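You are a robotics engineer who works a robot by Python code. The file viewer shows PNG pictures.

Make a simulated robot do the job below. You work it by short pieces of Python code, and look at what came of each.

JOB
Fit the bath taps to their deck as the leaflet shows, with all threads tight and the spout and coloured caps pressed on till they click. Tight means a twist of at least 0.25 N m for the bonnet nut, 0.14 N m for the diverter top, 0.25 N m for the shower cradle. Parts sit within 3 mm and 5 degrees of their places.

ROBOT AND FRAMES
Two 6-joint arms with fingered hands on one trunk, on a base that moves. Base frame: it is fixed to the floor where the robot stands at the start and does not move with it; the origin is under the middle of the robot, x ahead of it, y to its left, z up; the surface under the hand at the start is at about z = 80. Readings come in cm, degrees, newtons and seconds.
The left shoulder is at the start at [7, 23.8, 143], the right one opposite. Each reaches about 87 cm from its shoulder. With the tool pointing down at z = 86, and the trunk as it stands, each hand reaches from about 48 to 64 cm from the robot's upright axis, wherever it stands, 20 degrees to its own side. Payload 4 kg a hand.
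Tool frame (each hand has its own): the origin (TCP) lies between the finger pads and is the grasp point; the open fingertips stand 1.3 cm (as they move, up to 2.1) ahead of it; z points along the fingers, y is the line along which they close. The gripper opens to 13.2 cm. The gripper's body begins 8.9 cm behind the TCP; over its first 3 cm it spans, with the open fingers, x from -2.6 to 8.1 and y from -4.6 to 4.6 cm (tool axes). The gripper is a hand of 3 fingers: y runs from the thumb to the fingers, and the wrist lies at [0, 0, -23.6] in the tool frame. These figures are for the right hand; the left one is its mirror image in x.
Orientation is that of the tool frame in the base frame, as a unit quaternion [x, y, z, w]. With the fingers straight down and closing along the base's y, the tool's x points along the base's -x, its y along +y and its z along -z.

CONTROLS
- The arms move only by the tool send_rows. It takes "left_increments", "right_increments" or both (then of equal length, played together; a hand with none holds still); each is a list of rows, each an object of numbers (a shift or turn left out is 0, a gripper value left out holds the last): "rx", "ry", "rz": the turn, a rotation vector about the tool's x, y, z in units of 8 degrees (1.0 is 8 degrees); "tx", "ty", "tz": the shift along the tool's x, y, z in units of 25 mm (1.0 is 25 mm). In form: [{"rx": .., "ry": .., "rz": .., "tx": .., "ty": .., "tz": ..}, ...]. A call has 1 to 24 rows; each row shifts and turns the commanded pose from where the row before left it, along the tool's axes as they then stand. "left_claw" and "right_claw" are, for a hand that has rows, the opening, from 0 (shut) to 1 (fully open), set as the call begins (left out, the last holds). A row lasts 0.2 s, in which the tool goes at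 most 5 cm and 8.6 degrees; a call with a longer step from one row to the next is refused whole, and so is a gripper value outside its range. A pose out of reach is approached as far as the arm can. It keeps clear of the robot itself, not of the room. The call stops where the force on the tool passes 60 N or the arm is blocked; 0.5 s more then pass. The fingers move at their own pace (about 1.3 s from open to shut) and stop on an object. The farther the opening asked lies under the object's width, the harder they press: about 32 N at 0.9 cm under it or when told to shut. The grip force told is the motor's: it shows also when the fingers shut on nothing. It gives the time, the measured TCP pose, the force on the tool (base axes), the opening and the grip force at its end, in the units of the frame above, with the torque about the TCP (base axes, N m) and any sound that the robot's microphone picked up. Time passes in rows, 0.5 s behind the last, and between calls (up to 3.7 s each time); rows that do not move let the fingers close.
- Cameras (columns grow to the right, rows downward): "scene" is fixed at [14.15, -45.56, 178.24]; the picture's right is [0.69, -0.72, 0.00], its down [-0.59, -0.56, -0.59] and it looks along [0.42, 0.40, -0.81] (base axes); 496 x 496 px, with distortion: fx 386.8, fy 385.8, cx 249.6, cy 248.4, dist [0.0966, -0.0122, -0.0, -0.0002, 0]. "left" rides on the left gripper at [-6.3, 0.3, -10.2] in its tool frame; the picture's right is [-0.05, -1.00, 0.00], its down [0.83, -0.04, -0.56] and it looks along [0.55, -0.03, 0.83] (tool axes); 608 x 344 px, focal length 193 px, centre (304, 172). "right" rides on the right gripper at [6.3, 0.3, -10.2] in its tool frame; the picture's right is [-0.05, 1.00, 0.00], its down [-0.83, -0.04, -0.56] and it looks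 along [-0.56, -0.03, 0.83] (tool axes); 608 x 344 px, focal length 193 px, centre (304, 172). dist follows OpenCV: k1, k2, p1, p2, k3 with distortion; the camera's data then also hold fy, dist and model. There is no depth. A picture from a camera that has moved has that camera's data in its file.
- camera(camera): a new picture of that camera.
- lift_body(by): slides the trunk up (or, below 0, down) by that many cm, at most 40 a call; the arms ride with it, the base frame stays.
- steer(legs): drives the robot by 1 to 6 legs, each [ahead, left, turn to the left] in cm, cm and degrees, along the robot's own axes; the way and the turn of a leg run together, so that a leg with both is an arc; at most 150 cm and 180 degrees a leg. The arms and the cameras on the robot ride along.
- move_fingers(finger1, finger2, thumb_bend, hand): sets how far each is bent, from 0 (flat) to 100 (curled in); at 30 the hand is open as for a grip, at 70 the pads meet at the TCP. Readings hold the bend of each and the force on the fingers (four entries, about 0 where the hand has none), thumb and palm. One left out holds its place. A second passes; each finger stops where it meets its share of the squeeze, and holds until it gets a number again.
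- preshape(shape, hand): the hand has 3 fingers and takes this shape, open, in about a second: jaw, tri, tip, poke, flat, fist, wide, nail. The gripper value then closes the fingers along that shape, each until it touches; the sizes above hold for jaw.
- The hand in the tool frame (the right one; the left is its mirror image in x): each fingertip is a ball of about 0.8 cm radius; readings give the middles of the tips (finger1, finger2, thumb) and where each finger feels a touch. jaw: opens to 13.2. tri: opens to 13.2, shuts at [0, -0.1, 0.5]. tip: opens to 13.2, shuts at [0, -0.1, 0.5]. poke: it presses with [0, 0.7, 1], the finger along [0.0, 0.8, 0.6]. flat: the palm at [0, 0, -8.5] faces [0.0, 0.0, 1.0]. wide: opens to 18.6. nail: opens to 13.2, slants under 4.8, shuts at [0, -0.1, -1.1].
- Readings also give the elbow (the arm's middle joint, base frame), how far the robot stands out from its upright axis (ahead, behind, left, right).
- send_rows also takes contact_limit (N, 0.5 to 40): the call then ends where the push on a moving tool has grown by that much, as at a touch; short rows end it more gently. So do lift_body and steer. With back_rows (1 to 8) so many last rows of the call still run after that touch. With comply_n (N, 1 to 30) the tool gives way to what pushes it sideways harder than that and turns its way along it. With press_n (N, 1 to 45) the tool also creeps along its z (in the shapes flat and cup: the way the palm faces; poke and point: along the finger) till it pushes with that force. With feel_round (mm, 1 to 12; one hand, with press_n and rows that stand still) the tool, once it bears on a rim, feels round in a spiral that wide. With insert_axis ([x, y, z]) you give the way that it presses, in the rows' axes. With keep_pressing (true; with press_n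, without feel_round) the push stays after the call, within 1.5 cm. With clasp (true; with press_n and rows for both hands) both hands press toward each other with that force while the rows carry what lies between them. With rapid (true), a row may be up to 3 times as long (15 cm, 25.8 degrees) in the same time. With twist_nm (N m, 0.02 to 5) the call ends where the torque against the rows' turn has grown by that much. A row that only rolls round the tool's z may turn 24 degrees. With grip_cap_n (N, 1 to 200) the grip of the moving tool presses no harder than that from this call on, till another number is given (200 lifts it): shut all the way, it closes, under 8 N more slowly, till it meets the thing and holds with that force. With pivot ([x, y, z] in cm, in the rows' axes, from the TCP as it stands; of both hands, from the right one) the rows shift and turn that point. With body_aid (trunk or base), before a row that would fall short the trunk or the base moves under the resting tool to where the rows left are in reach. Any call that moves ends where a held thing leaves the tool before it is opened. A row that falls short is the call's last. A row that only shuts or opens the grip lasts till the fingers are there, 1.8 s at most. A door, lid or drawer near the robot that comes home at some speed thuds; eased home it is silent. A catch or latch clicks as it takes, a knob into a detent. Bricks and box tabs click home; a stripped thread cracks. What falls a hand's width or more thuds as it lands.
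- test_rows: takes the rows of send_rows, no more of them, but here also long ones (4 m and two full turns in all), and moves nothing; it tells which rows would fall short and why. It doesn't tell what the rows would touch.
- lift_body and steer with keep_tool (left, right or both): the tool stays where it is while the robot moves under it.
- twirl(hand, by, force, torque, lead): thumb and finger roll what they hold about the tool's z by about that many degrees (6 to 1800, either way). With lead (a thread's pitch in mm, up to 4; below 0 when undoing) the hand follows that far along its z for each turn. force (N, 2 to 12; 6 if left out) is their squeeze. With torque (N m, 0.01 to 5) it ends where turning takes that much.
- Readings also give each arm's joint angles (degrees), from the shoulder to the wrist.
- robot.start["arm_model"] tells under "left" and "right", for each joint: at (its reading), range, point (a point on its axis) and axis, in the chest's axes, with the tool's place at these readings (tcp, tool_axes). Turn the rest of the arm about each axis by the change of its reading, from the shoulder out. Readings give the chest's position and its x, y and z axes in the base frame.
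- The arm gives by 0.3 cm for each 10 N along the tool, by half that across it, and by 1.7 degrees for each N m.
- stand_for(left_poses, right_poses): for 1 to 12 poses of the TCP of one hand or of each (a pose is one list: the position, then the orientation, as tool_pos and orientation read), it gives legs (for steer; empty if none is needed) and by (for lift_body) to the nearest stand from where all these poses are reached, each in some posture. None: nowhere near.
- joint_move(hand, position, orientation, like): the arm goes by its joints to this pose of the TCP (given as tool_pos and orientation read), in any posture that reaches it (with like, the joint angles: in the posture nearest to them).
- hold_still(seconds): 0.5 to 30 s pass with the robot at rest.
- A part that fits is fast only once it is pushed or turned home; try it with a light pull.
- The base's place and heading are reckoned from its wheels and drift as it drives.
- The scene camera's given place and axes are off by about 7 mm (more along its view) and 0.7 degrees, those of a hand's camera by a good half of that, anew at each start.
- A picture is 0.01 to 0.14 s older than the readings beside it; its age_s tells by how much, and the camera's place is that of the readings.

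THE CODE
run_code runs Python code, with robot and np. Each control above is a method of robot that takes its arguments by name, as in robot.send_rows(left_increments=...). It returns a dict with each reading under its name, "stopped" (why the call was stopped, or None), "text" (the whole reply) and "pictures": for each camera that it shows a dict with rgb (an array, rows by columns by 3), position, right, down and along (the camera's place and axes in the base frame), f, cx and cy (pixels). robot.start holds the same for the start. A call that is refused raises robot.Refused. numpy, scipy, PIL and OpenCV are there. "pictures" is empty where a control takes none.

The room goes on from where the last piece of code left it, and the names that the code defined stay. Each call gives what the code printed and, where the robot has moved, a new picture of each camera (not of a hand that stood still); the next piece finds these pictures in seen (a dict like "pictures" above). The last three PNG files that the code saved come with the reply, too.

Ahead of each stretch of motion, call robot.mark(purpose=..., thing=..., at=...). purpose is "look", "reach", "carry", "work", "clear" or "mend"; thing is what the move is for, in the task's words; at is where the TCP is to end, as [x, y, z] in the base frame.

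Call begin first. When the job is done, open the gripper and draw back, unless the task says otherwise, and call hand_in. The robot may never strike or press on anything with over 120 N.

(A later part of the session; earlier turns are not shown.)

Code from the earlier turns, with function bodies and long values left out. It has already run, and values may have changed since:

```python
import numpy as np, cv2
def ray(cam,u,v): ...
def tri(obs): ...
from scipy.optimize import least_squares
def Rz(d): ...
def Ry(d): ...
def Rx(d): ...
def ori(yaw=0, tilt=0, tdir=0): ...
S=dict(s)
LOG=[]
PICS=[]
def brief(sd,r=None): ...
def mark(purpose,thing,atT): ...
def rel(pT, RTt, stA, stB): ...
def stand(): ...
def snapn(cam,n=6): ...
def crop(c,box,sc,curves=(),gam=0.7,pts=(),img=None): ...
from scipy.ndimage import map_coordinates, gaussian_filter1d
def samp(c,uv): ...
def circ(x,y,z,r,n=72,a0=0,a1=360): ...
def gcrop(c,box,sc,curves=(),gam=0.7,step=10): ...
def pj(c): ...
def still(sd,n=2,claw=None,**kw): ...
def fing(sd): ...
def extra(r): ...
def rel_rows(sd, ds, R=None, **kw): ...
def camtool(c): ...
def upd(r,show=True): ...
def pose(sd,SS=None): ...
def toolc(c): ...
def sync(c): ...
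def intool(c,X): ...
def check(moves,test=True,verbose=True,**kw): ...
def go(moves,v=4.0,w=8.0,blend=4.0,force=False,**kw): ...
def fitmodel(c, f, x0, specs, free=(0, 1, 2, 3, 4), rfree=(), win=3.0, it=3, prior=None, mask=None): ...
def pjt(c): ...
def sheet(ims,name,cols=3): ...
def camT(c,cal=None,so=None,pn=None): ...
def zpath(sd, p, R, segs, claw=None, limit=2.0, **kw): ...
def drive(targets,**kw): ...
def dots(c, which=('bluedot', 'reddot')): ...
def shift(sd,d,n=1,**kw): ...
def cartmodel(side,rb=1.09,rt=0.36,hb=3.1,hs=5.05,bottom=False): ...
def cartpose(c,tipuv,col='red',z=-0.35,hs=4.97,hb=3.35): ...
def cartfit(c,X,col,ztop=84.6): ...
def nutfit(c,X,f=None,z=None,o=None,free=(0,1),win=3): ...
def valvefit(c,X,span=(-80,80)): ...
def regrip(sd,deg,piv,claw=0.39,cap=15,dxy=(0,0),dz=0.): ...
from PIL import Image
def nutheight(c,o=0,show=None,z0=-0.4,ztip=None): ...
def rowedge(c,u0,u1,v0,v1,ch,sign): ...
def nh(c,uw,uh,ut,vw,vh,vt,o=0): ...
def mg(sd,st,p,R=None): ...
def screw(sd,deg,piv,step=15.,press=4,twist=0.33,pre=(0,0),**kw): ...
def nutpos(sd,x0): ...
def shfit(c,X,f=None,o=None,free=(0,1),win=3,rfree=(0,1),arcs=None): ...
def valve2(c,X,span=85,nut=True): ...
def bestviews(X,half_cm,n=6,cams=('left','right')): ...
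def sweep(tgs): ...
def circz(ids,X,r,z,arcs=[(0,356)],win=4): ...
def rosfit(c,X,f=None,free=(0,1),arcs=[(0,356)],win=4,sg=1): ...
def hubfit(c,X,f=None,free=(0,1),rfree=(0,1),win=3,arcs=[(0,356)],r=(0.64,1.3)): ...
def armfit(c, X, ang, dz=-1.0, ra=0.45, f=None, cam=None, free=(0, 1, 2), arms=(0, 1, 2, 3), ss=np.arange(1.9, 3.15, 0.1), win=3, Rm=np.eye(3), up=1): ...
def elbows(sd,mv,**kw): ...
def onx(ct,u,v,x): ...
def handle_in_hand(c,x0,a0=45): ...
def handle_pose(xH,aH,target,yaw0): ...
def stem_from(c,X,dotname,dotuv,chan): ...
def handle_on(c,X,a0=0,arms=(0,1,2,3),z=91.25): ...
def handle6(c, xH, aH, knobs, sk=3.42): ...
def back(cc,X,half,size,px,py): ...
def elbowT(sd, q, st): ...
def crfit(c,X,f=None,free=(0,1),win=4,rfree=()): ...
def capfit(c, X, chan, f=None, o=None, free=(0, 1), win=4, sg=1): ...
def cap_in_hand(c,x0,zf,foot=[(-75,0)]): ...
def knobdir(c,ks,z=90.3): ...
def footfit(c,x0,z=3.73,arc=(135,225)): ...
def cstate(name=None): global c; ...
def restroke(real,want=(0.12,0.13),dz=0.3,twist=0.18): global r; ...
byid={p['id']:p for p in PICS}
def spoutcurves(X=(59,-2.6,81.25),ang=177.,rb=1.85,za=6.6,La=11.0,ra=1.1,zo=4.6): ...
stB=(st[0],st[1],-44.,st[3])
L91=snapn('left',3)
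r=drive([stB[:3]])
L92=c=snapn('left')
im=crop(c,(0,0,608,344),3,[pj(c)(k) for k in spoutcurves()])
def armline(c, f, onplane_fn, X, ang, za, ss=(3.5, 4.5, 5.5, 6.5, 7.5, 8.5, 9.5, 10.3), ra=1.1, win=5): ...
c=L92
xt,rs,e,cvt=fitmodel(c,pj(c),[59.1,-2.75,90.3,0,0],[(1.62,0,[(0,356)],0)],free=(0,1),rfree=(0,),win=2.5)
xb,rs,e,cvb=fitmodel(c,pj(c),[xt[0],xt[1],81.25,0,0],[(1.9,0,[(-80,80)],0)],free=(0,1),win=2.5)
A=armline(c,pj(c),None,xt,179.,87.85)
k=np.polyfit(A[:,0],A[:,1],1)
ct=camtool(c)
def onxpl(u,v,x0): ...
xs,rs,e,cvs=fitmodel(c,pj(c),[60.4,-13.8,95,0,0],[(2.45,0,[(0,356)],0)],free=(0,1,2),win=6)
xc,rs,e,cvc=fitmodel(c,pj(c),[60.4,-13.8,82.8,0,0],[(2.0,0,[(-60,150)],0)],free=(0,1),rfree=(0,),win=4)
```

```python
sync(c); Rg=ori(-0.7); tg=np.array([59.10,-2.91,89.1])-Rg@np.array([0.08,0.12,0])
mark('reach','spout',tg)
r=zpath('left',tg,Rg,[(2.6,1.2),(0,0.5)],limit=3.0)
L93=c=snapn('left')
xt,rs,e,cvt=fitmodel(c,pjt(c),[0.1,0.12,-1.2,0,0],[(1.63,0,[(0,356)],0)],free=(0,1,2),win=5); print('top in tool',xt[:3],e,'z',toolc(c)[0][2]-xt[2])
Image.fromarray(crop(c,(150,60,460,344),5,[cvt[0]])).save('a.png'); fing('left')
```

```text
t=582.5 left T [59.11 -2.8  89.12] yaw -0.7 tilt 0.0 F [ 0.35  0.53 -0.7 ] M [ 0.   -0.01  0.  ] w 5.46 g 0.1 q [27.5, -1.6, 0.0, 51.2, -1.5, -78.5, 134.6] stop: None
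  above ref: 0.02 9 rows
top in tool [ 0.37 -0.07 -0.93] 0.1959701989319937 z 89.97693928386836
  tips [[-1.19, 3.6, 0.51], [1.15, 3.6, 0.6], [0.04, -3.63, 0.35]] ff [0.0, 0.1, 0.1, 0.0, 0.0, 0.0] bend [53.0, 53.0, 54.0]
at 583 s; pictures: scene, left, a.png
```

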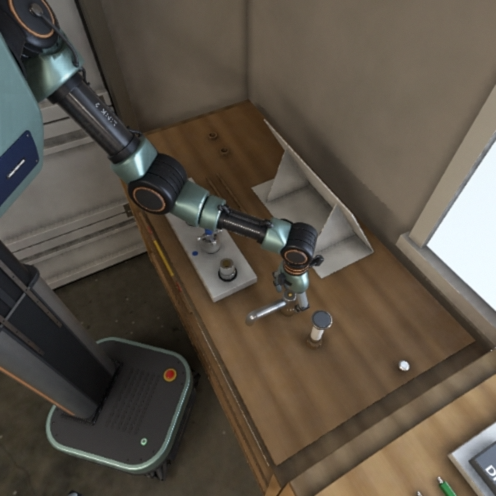

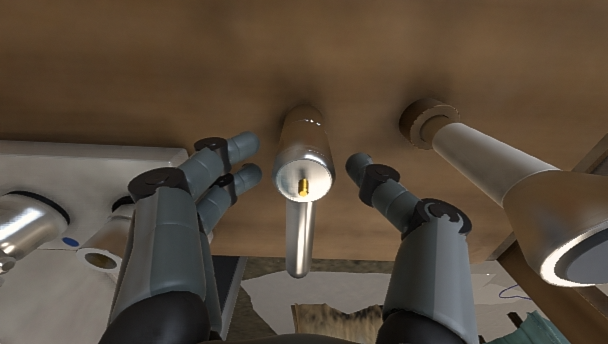

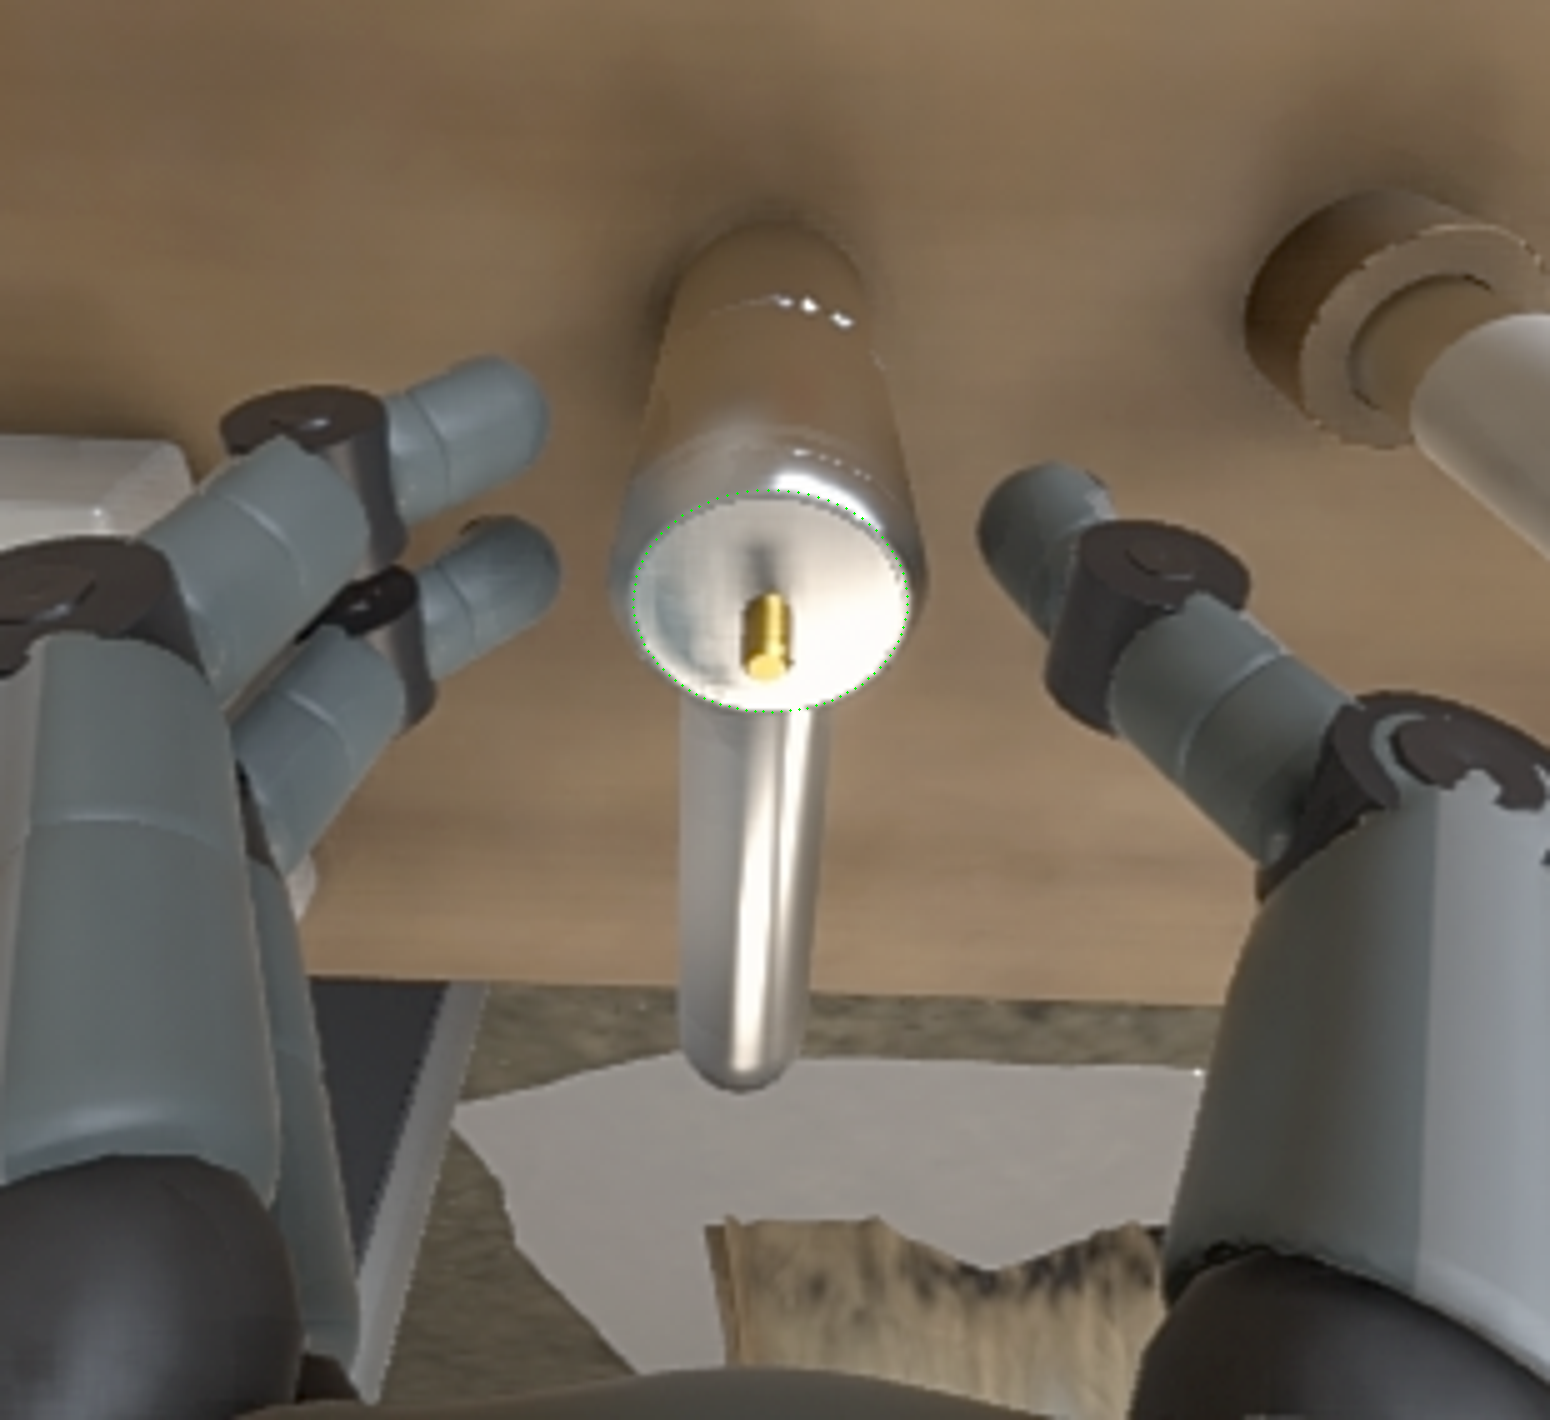

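```python
print(toolc(c)[0])
zf_=intool(c,[59.1,-2.9,81.25])[2]; print(zf_)
xb,rs,e,cvb=fitmodel(c,pjt(c),[0.2,0.0,zf_,0,0],[(1.9,0,[(100,260)],0)],free=(0,1),win=3); print('foot',xb[:3],e)
for zt0 in (-1.3,-1.1,-0.9):
    xt,rs,e,cvt=fitmodel(c,pjt(c),[0.2,0.0,zt0,0,0],[(1.6,0,[(0,356)],0)],free=(0,1),rfree=(0,),win=4); print('top',xt[:3],rs,e)
# pin, from the two pictures
pin=tri([(camT(L92),301.4,139.7),(camT(L93),150+766/5,60+668/5)]); print(pin,intool(c,pin[0]))
Image.fromarray(gcrop(c,(260,90,350,215),10,[cvb[0],cvt[0]],gam=0.55)).save('a.png')
```

```text
[59.12 -2.85 89.05]
7.795347129611362
foot [-0.09 -0.04  7.8 ] 0.17888576588716523
top [ 0.1  -0.05 -1.3 ] [1.57] 0.19352273273398168
top [ 0.25 -0.06 -1.1 ] [1.6] 0.19306414041923556
top [ 0.39 -0.07 -0.9 ] [1.64] 0.19236147394587208
(array([59.21, -2.88, 91.6 ]), [np.float64(0.03459532851798126), np.float64(0.034595328517979536)]) [-0.09 -0.04 -2.56]
at 583 s; pictures: a.png
```

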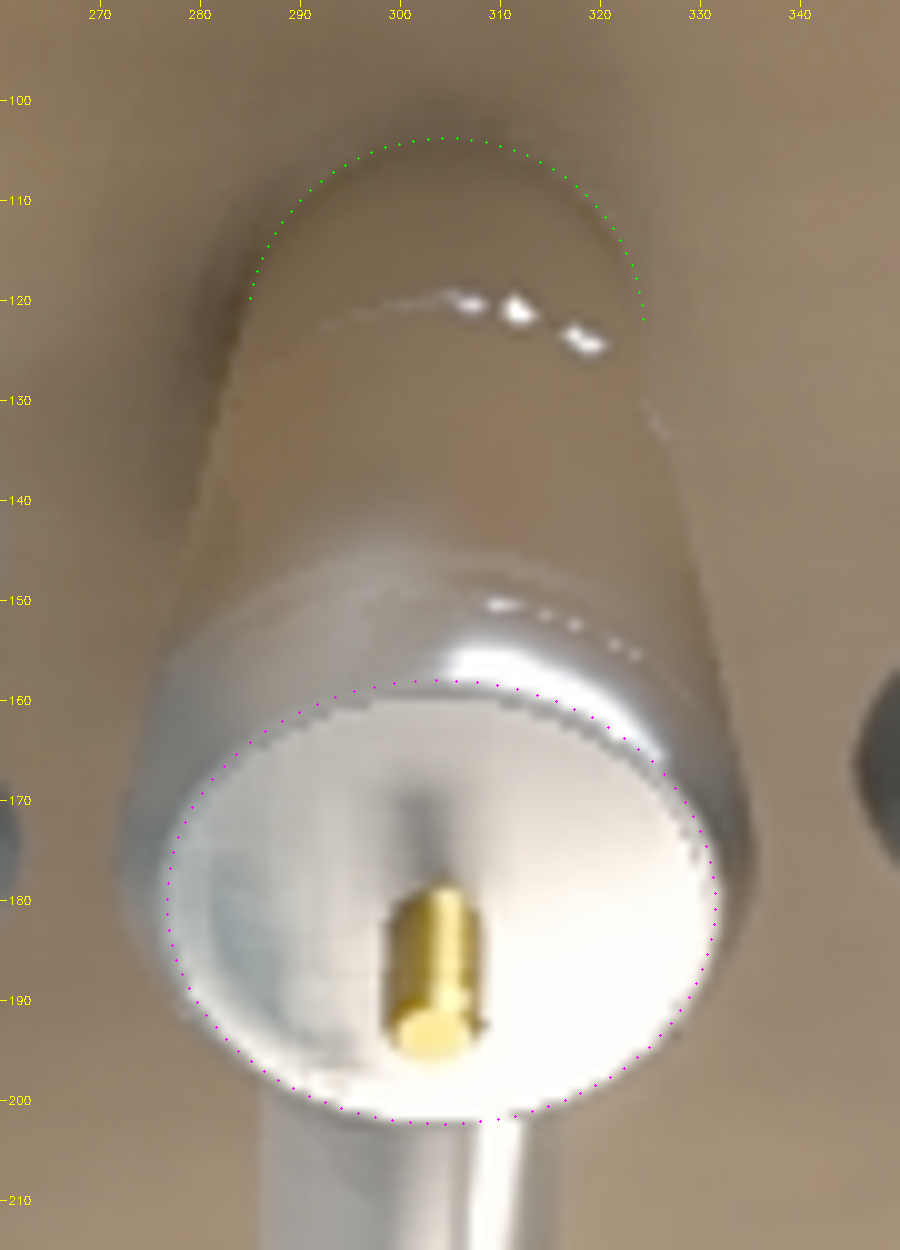

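```python
r=upd(robot.send_rows(left_increments=[dict(tx=-0.02/2.5,ty=-0.16/2.5)]+[dict(tx=0.)]*3,left_claw=0.0,grip_cap_n=32)); brief('left',r); extra(r); fing('left')
L94=c=snapn('left')
xt0,rs,e,cvt=fitmodel(c,pjt(c),[0.1,0.1,-1.3,0,0],[(1.57,0,[(0,356)],0)],free=(0,1),win=4); print('top',xt0[:3],e)
xb0,rs,e,cvb=fitmodel(c,pjt(c),[0.0,0.1,zf_,0,0],[(1.9,0,[(100,260)],0)],free=(0,1),win=3); print('foot',xb0[:3],e)
ims=[gcrop(c,(255,85,355,295),5,[cvb[0],cvt[0]],gam=0.55)]
if S['left_finger_force']>25 and 2.4<S['left_gripper_width']<3.3:
    mark('carry','spout',[49.48,37.44,93.7])
    r=rel_rows('left',[[0,0,0.3],[0,0,0.6],[0,0,1.0],[0,0,1.1]])
    L95=c=snapn('left')
    xt,rs,e,cvt=fitmodel(c,pjt(c),xt0,[(1.57,0,[(0,356)],0)],free=(0,1),win=4); print('top',xt[:3],e)
    xb,rs,e,cvb=fitmodel(c,pjt(c),xb0,[(1.9,0,[(100,260)],0)],free=(0,1),win=4); print('foot',xb[:3],e)
    ims.append(gcrop(c,(255,85,355,295),5,[cvb[0],cvt[0]],gam=0.55))
sheet(ims,'a.png',2)
```

```text
t=583.8 left T [59.23 -3.18 89.07] yaw -0.7 tilt 0.0 F [-0.15  1.42  0.3 ] M [-0.03 -0.02  0.01] w 3.17 g 23.1 q [28.1, -1.7, 0.0, 50.3, -1.6, -78.2, 134.7] stop: None
  > left_touch: [[-0.83, 1.84, 0.65], [0.9, 1.85, 0.56], [0.23, -1.75, 0.41]]
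  tips [[-1.16, 2.32, 0.56], [1.18, 2.56, 0.56], [0.0, -2.46, 0.44]] ff [1.8, 0.6, 0.0, 0.0, 1.3, 0.0] bend [61.0, 59.0, 61.0]
top [ 0.14  0.17 -1.3 ] 0.2106759848768482
foot [-0.02  0.21  7.8 ] 0.16217108551886217
at 584 s; pictures: scene, left, a.png
```

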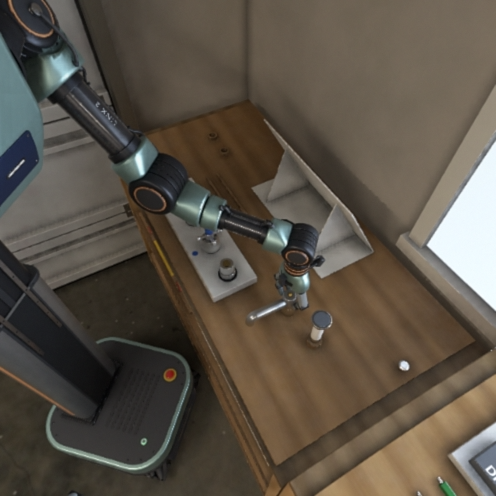

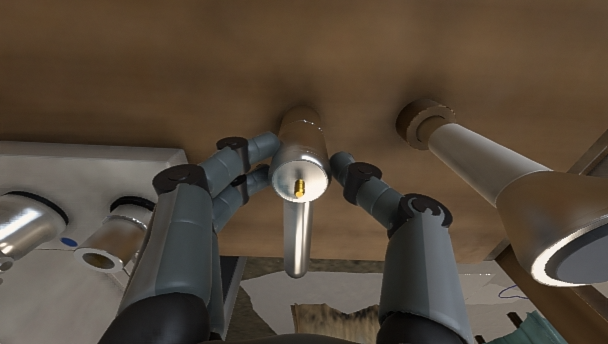

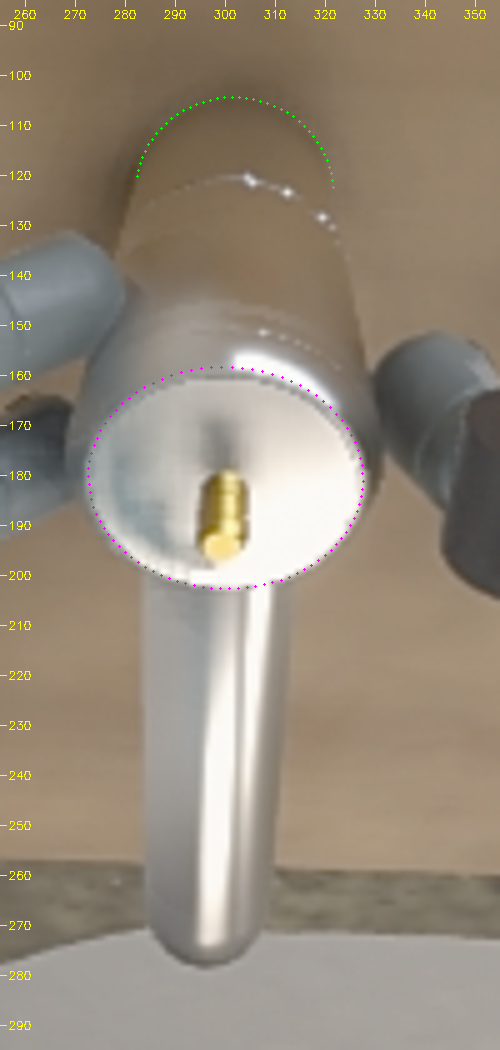

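```python
r=still('left',2); fing('left')
L94=c=snapn('left')
xt0,rs,e,cvt=fitmodel(c,pjt(c),[0.1,0.1,-1.3,0,0],[(1.57,0,[(0,356)],0)],free=(0,1),win=4); print('top',xt0[:3],e)
xb0,rs,e,cvb=fitmodel(c,pjt(c),[0.0,0.1,zf_,0,0],[(1.9,0,[(100,260)],0)],free=(0,1),win=3); print('foot',xb0[:3],e)
ims=[gcrop(c,(255,85,355,295),5,[cvb[0],cvt[0]],gam=0.55)]
if S['left_finger_force']>25 and 2.4<S['left_gripper_width']<3.3:
    mark('carry','spout',[49.48,37.44,93.7])
    r=rel_rows('left',[[0,0,0.3],[0,0,0.6],[0,0,1.0],[0,0,1.1]])
    L95=c=snapn('left')
    xt,rs,e,cvt=fitmodel(c,pjt(c),xt0,[(1.57,0,[(0,356)],0)],free=(0,1),win=4); print('top',xt[:3],e)
    xb,rs,e,cvb=fitmodel(c,pjt(c),xb0,[(1.9,0,[(100,260)],0)],free=(0,1),win=4); print('foot',xb[:3],e)
    ims.append(gcrop(c,(255,85,355,295),5,[cvb[0],cvt[0]],gam=0.55))
sheet(ims,'a.png',2)
```

```text
t=584.7 left T [59.36 -3.17 89.13] yaw -0.7 tilt 0.0 F [ 1.17 -0.36  0.4 ] M [0.01 0.   0.03] w 2.98 g 27.2 q [28.1, -1.7, 0.0, 50.1, -1.5, -78.1, 134.7] stop: None
  > left_touch: [[-0.94, 1.72, 0.43], [0.86, 2.01, 0.53], [0.13, -1.68, 0.39]]
  tips [[-1.15, 2.19, 0.5], [1.18, 2.33, 0.49], [-0.02, -2.17, 0.44]] ff [10.8, 13.1, 0.0, 0.1, 23.6, 0.1] bend [62.0, 60.0, 61.0]
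top [ 0.24  0.16 -1.3 ] 0.2202863903992055
foot [0.02 0.17 7.8 ] 0.176659540546542
t=585.9 left T [59.16 -3.04 92.05] yaw -0.7 tilt 0.1 F [-1.42  0.17 -2.7 ] M [ 0.01 -0.04  0.  ] w 2.92 g 32.5 q [25.8, -1.9, 0.0, 59.4, -1.7, -85.0, 134.5] stop: None
  > left_touch: [[-0.98, 1.66, 0.5], [1.01, 2.02, 0.42], [0.02, -1.74, 0.4]]
top [ 0.27  0.18 -1.3 ] 0.3686092557559054
foot [-0.13  0.13  7.8 ] 0.14552707143771537
at 586 s; pictures: scene, left, a.png
```

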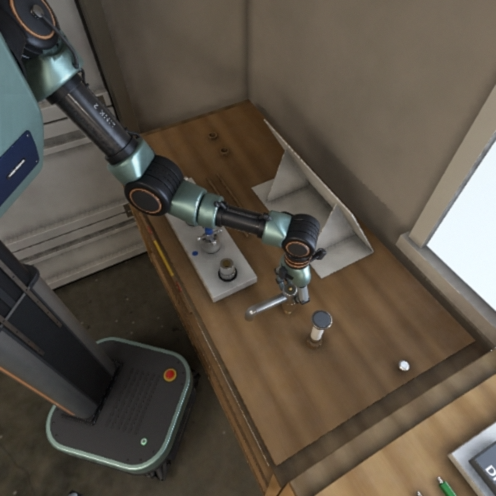

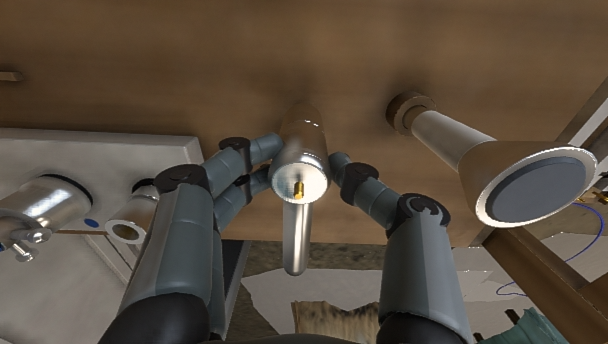

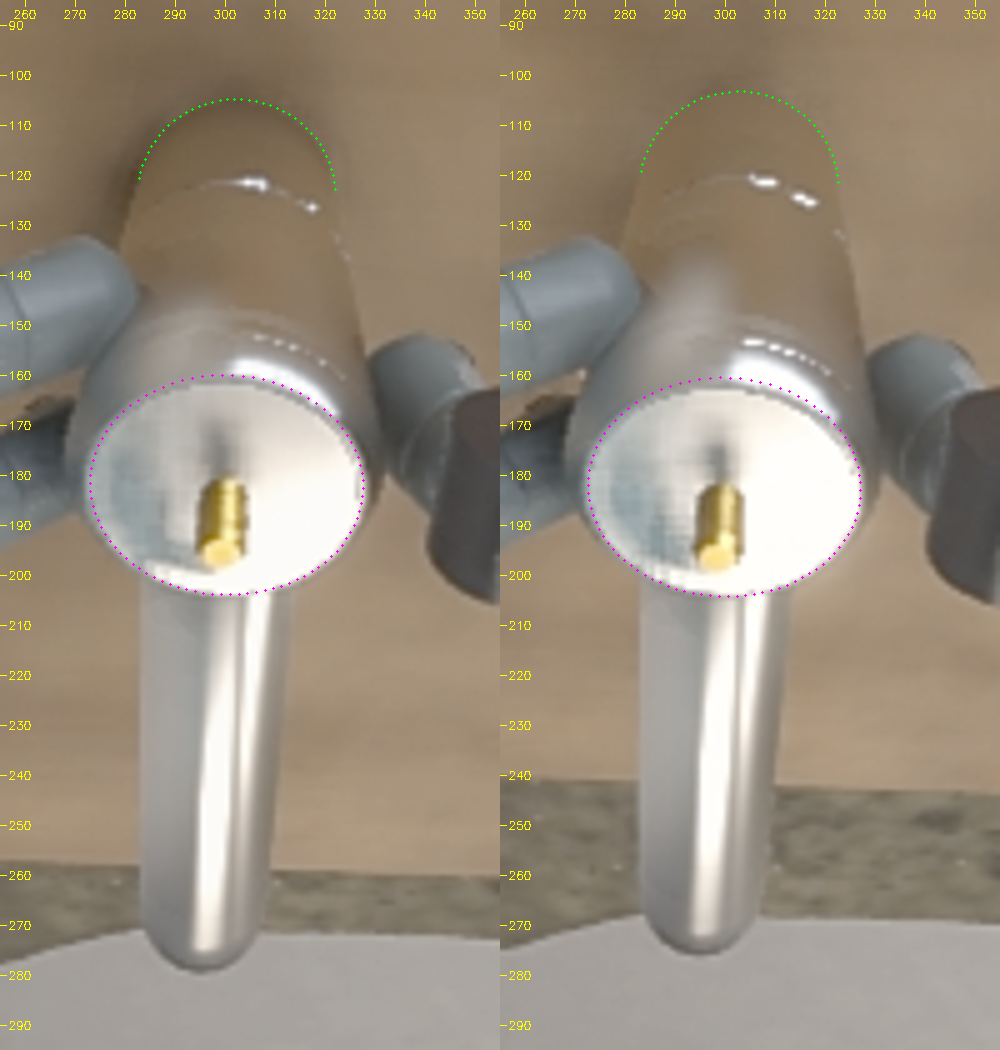

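```python
st=stand(); stB=(4.2,19.3,-8.5,st[3])
HV=np.array([50.2,37.6,101.8]); pA,RA=rel(HV,ori(-0.6),st,stB); print(pA)
p,R=pose('left')
mv={'left':[(p+[-0.5,0.5,4],R),(pA,RA)]}
print(check(mv,v=2.5,w=6,blend=3))
r=go(mv,v=2.5,w=6,blend=3)
L96=c=snapn('left',3)
sweep([stB[:3]])
ims=[gcrop(c,(255,85,355,295),5,[cvb[0],cvt[0]],gam=0.55)]; sheet(ims,'a.png',1)
```

```text
[ 52.03   7.25 101.8 ]
left 9 rows, ik 0.01 dq 8 end [   4.    2.    0.  107.    2. -111.   98.] min [   4.   -2.    0.   59.   -2. -111.   98.] max [ 26.   2.   0. 107.   2. -85. 134.] elbow l 19.0 29.0 z 117.0
True
t=588.3 left T [ 52.11   7.28 101.89] yaw -36.4 tilt 0.3 F [-0.61 -0.72 -4.2 ] M [-0.08 -0.14  0.02] w 2.91 g 32.8 q [3.8, 2.0, 0.0, 107.0, 2.4, -110.6, 98.6] stop: None
  > left_touch: [[-0.87, 1.64, 0.48], [0.99, 2.01, 0.5], [0.14, -1.77, 0.45]]
Lel loc [ 12.  25. 117.] f 20.2 30.3 l 28.7 42.2 end [ 20.2  42.2 117.4]
Rel loc [ -2. -42. 125.] f -27.2 -4.5 l -22.3 -9.7 end [ -4.5 -22.3 124.9]
L loc [ 43.  25. 102.] f 50.2 53.7 l 7.7 37.7 end [ 50.2  37.7 101.9]
R loc [ 28. -35.  96.] f -0.0 26.6 l -25.3 -19.3 end [ 26.6 -19.3  96.4]
base loc [0. 0. 0.] f 4.0 4.2 l 19.3 19.3 end [ 4.2 19.3  0. ]
at 588 s; pictures: scene, left, a.png
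```

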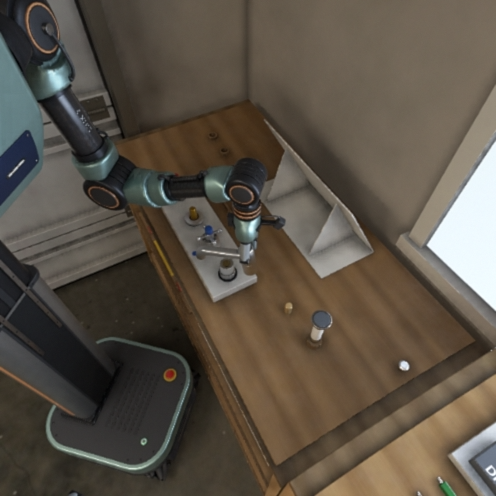

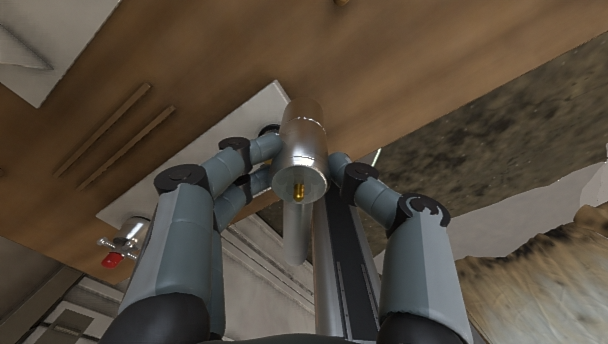

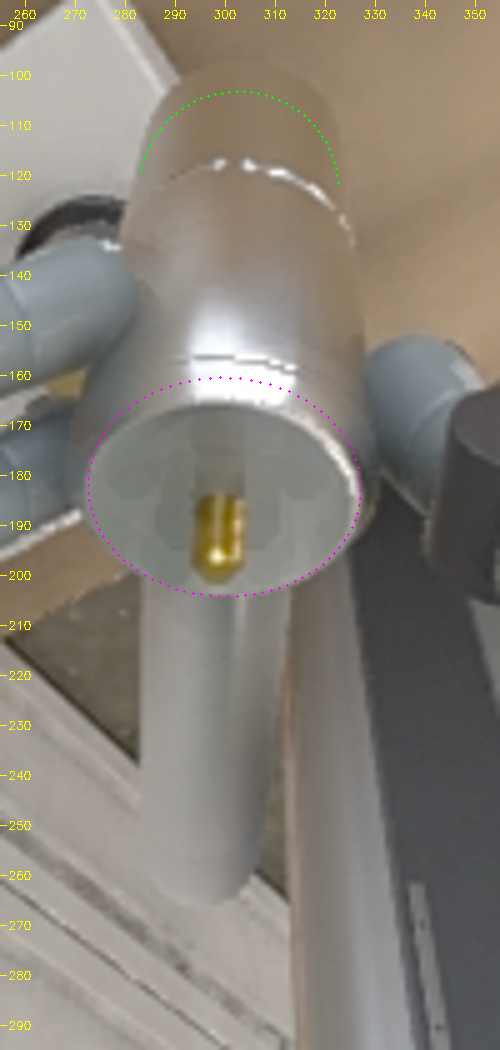

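```python
L96=c=snapn('left',8)
ims=[gcrop(cc,(255,85,355,295),6,[],gam=0.6) for cc in (L94,L95,L96)]; sheet(ims,'a.png',3)
print(S['time'],[(p_['id'],p_['S']['time'],p_['age_s']) for p_ in PICS[-4:]])
for d in LOG[-6:]: print(d['time'],d['left_contact_force'],d['left_moment'],d.get('left_touch'),d['left_finger forces'])
```

```text
588.3 [(183, 584.7, 0.037), (184, 585.9, 0.024), (185, 588.3, 0.046), (186, 588.3, 0.046)]
Traceback (most recent call last):
  File "code242", line 4, in <module>
    for d in LOG[-6:]: print(d['time'],d['left_contact_force'],d['left_moment'],d.get('left_touch'),d['left_finger forces'])
                             ~^^^^^^^^
KeyError: 'time'
at 588 s; pictures: a.png
```

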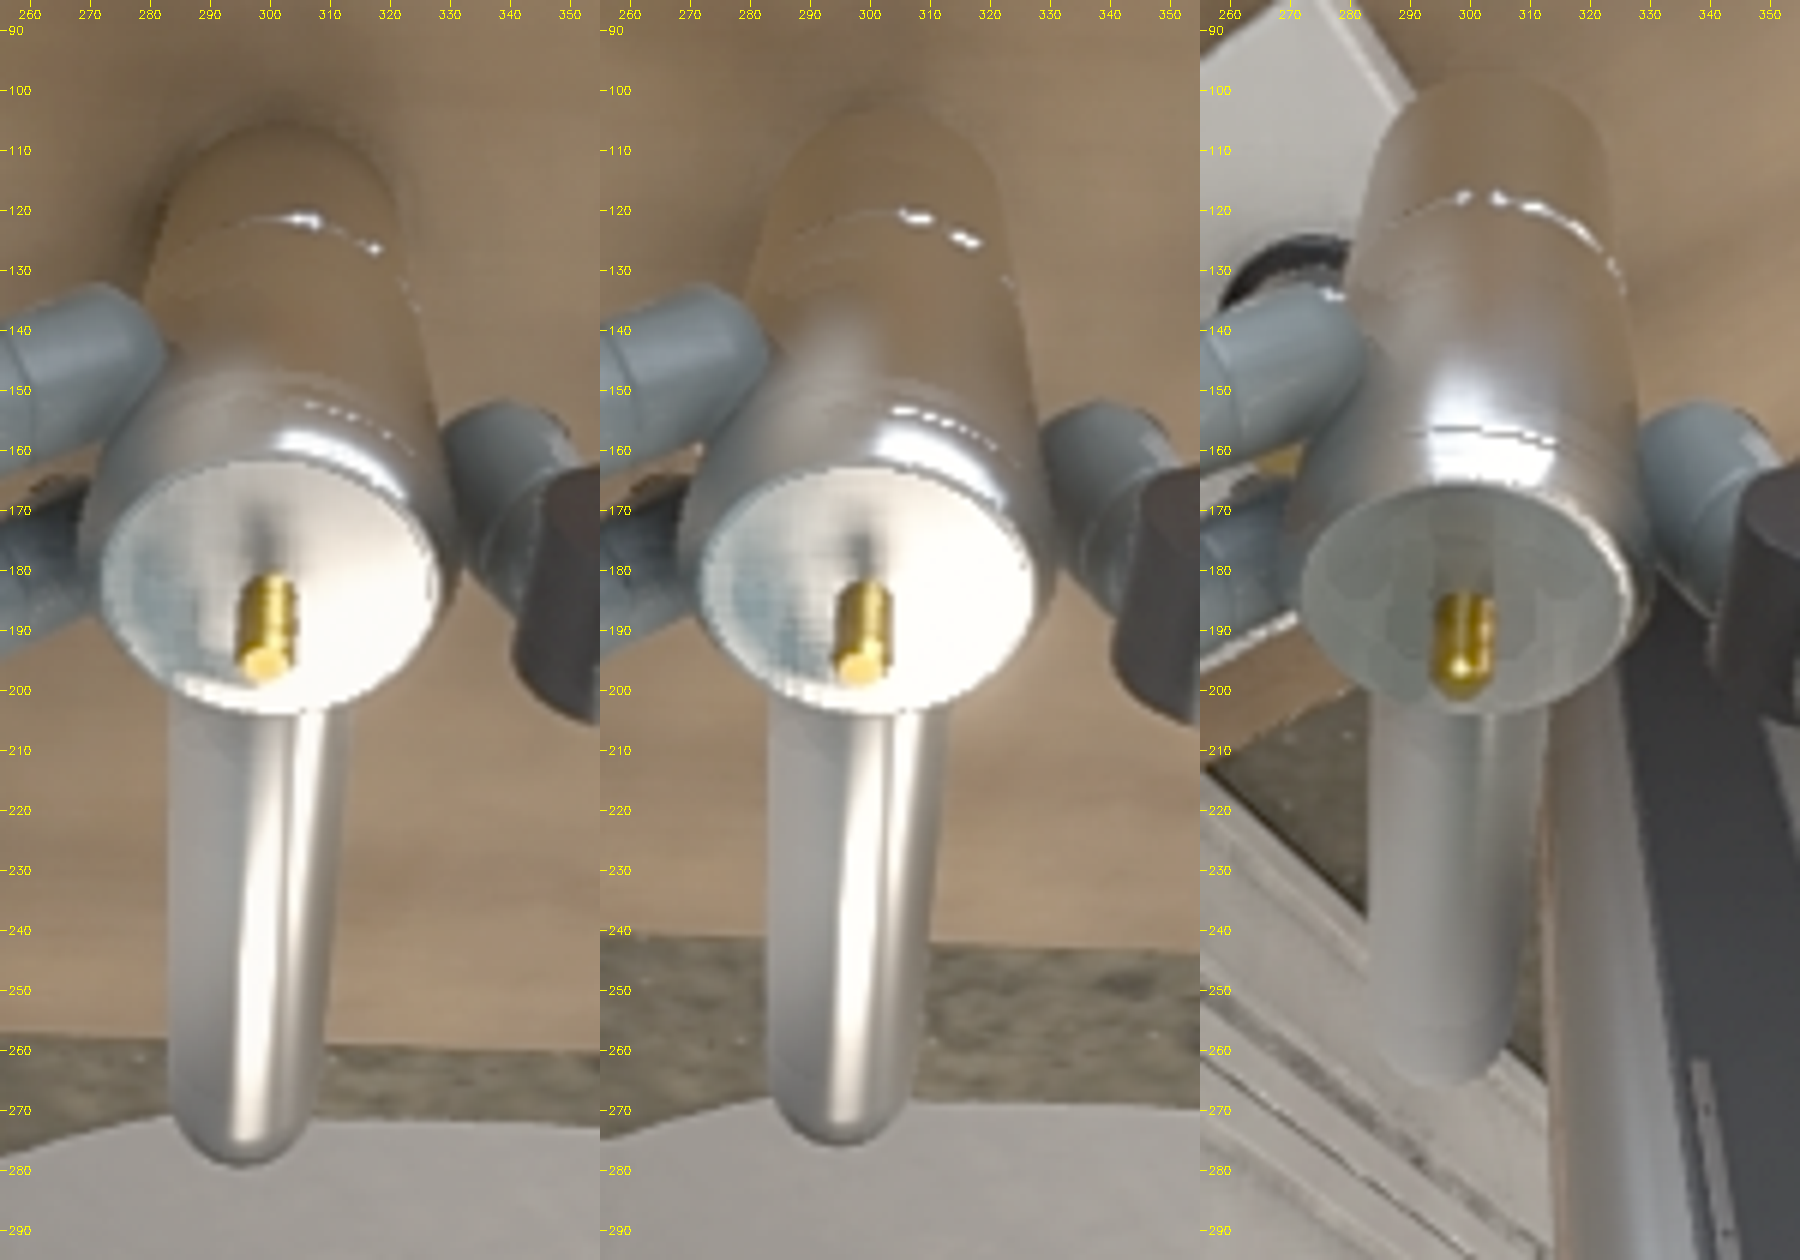

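```python
ct=camtool(L94)
# side view of the arm's end, picture 168
cc=byid[168]; ims=[gcrop(cc,(305,255,400,320),9,[pj(cc)(k_) for k_ in spoutcurves((59.05,-2.7,81.25),179.3)[3:]],gam=0.55)]
cc=byid[165]; ims.append(gcrop(cc,(440,115,608,265),5.3,[pj(cc)(k_) for k_ in spoutcurves((59.05,-2.7,81.25),179.3,rb=1.9)],gam=0.55))
ims.append(gcrop(L91,(325,110,420,255),6,[pj(L91)(k_) for k_ in spoutcurves((59.05,-2.7,81.25),179.3,rb=1.9)],gam=0.55))
sc_=seen['scene'] if 'scene' in seen else None
C11=snapn('scene',4)
ims.append(gcrop(C11,(180,215,340,350),6,[],gam=0.7))
H=max(i.shape[0] for i in ims); W=max(i.shape[1] for i in ims)
sheet([np.pad(i,((0,H-i.shape[0]),(0,W-i.shape[1]),(0,0))) for i in ims],'a.png',2)
```

```text
at 588 s; pictures: a.png
```

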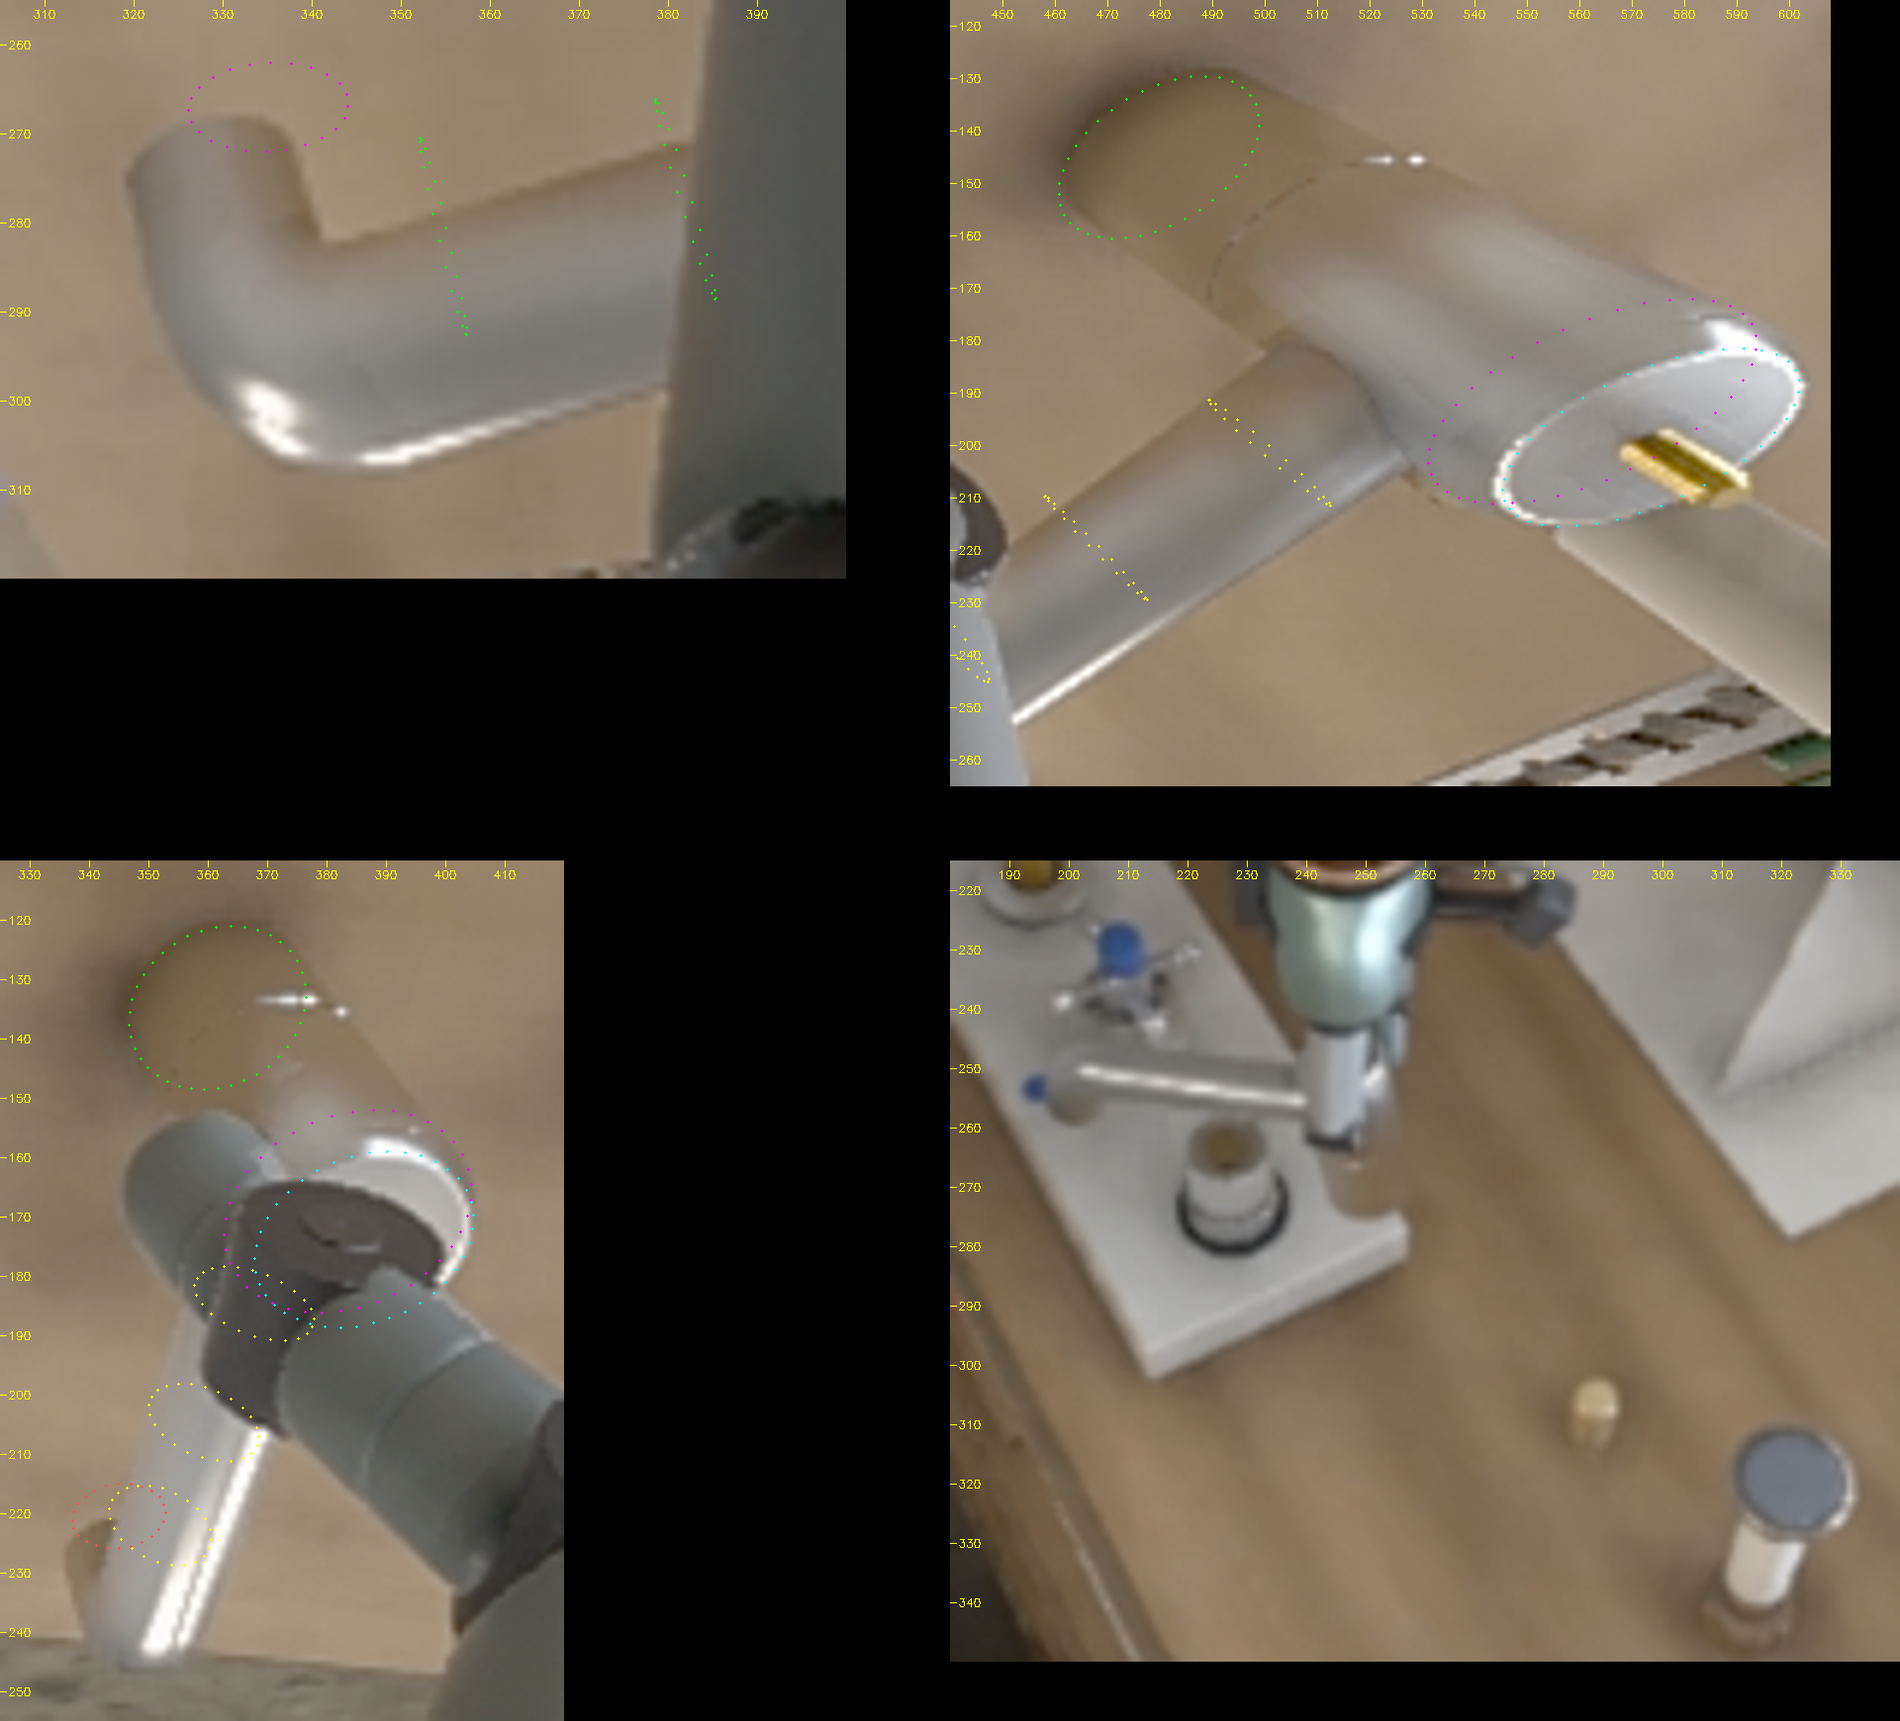

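```python
def sph_res(ct,C,r,uvs):
    out=[]
    for u,v in uvs:
        d=ray(ct,u,v); w=C-ct['position']; out.append(np.linalg.norm(np.cross(w,d))-r)
    return out
def res(p):
    La,za,r_=p; o=[]
    for cc,X,uvs in [(L92,(59.11,-2.93),[(302,226.7),(293.2,222),(310.8,222)]),(L93,(59.1,-2.9),[(298.5,278.2),(287.5,272),(309,272)]),(L91,(59.0,-2.62),[(350,246),(340.5,241.5)]),(byid[168],(59.05,-2.7),[(343,307.2),(333,303.5)])]:
        C=np.array([X[0]-La,X[1]+La*np.sin(np.radians(.7)),81.25+za]); o+=sph_res(camT(cc),C,r_,uvs)
    return o
o=least_squares(res,[11,7.9,1.25]); print(o.x,np.round(o.fun,2)); LA,ZA,RA_=o.x
# spout frame: origin at the foot's centre, axes as the tool's when plumb (x along the arm, z down)
def spoutpts(x):
    Rm=Rx(x[3])@Ry(x[4])@Rz(x[5]); return lambda P: x[:3]+np.atleast_2d(P)@Rm.T
def arc(r,z,a0=90,a1=270): return circ(0,0,z,r,60,a0,a1)
ZS=-3.7; ZT=-9.1; RTp=1.57; ZP=-10.1
def feats(x,f):
    W=spoutpts(x); ft=f(W(arc(1.9,0))); sm=f(W(arc(1.9,ZS))); tp_=f(W(circ(0,0,ZT,RTp,120))); pn=f(W([0,0,ZP]))[0]
    C=W([LA,0,-ZA])[0]; ctl=camtool(L94); w=C-ctl['position']; e1=np.cross(w,[0,1,0]); e1/=np.linalg.norm(e1); e2=np.cross(w,e1); e2/=np.linalg.norm(e2); t=np.linspace(0,6.283,180)
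    so=f(C+RA_*(np.cos(t)[:,None]*e1+np.sin(t)[:,None]*e2))
    j=so[:,1].argmax()
    return dict(foot_v=ft[:,1].min(),foot_u=(ft[:,0].min()+ft[:,0].max())/2,seam_v=sm[:,1].min(),top_v0=tp_[:,1].min(),top_v1=tp_[:,1].max(),top_u=(tp_[:,0].min()+tp_[:,0].max())/2,pin_u=pn[0],pin_v=pn[1],end_v=so[j,1],end_u=(so[:,0].min()+so[:,0].max())/2),[ft,sm,tp_,so,pn[None]]
x94=np.array([0.15,0.165,7.8,0,0,0.]); F94,cv=feats(x94,pjt(L94)); print({k:round(float(v),1) for k,v in F94.items()})
sheet([gcrop(L94,(255,85,355,295),6,cv,gam=0.6)],'a.png',1)
```

```text
[10.72  7.55  1.25] [ 0.02 -0.01  0.03 -0.03 -0.03 -0.02 -0.17 -0.03  0.09  0.14]
{'foot_v': 106.4, 'foot_u': 302.4, 'seam_v': 119.5, 'top_v0': 158.6, 'top_v1': 202.9, 'top_u': 300.3, 'pin_u': 299.9, 'pin_v': 193.7, 'end_v': 278.8, 'end_u': 295.9}
at 588 s; pictures: a.png
```

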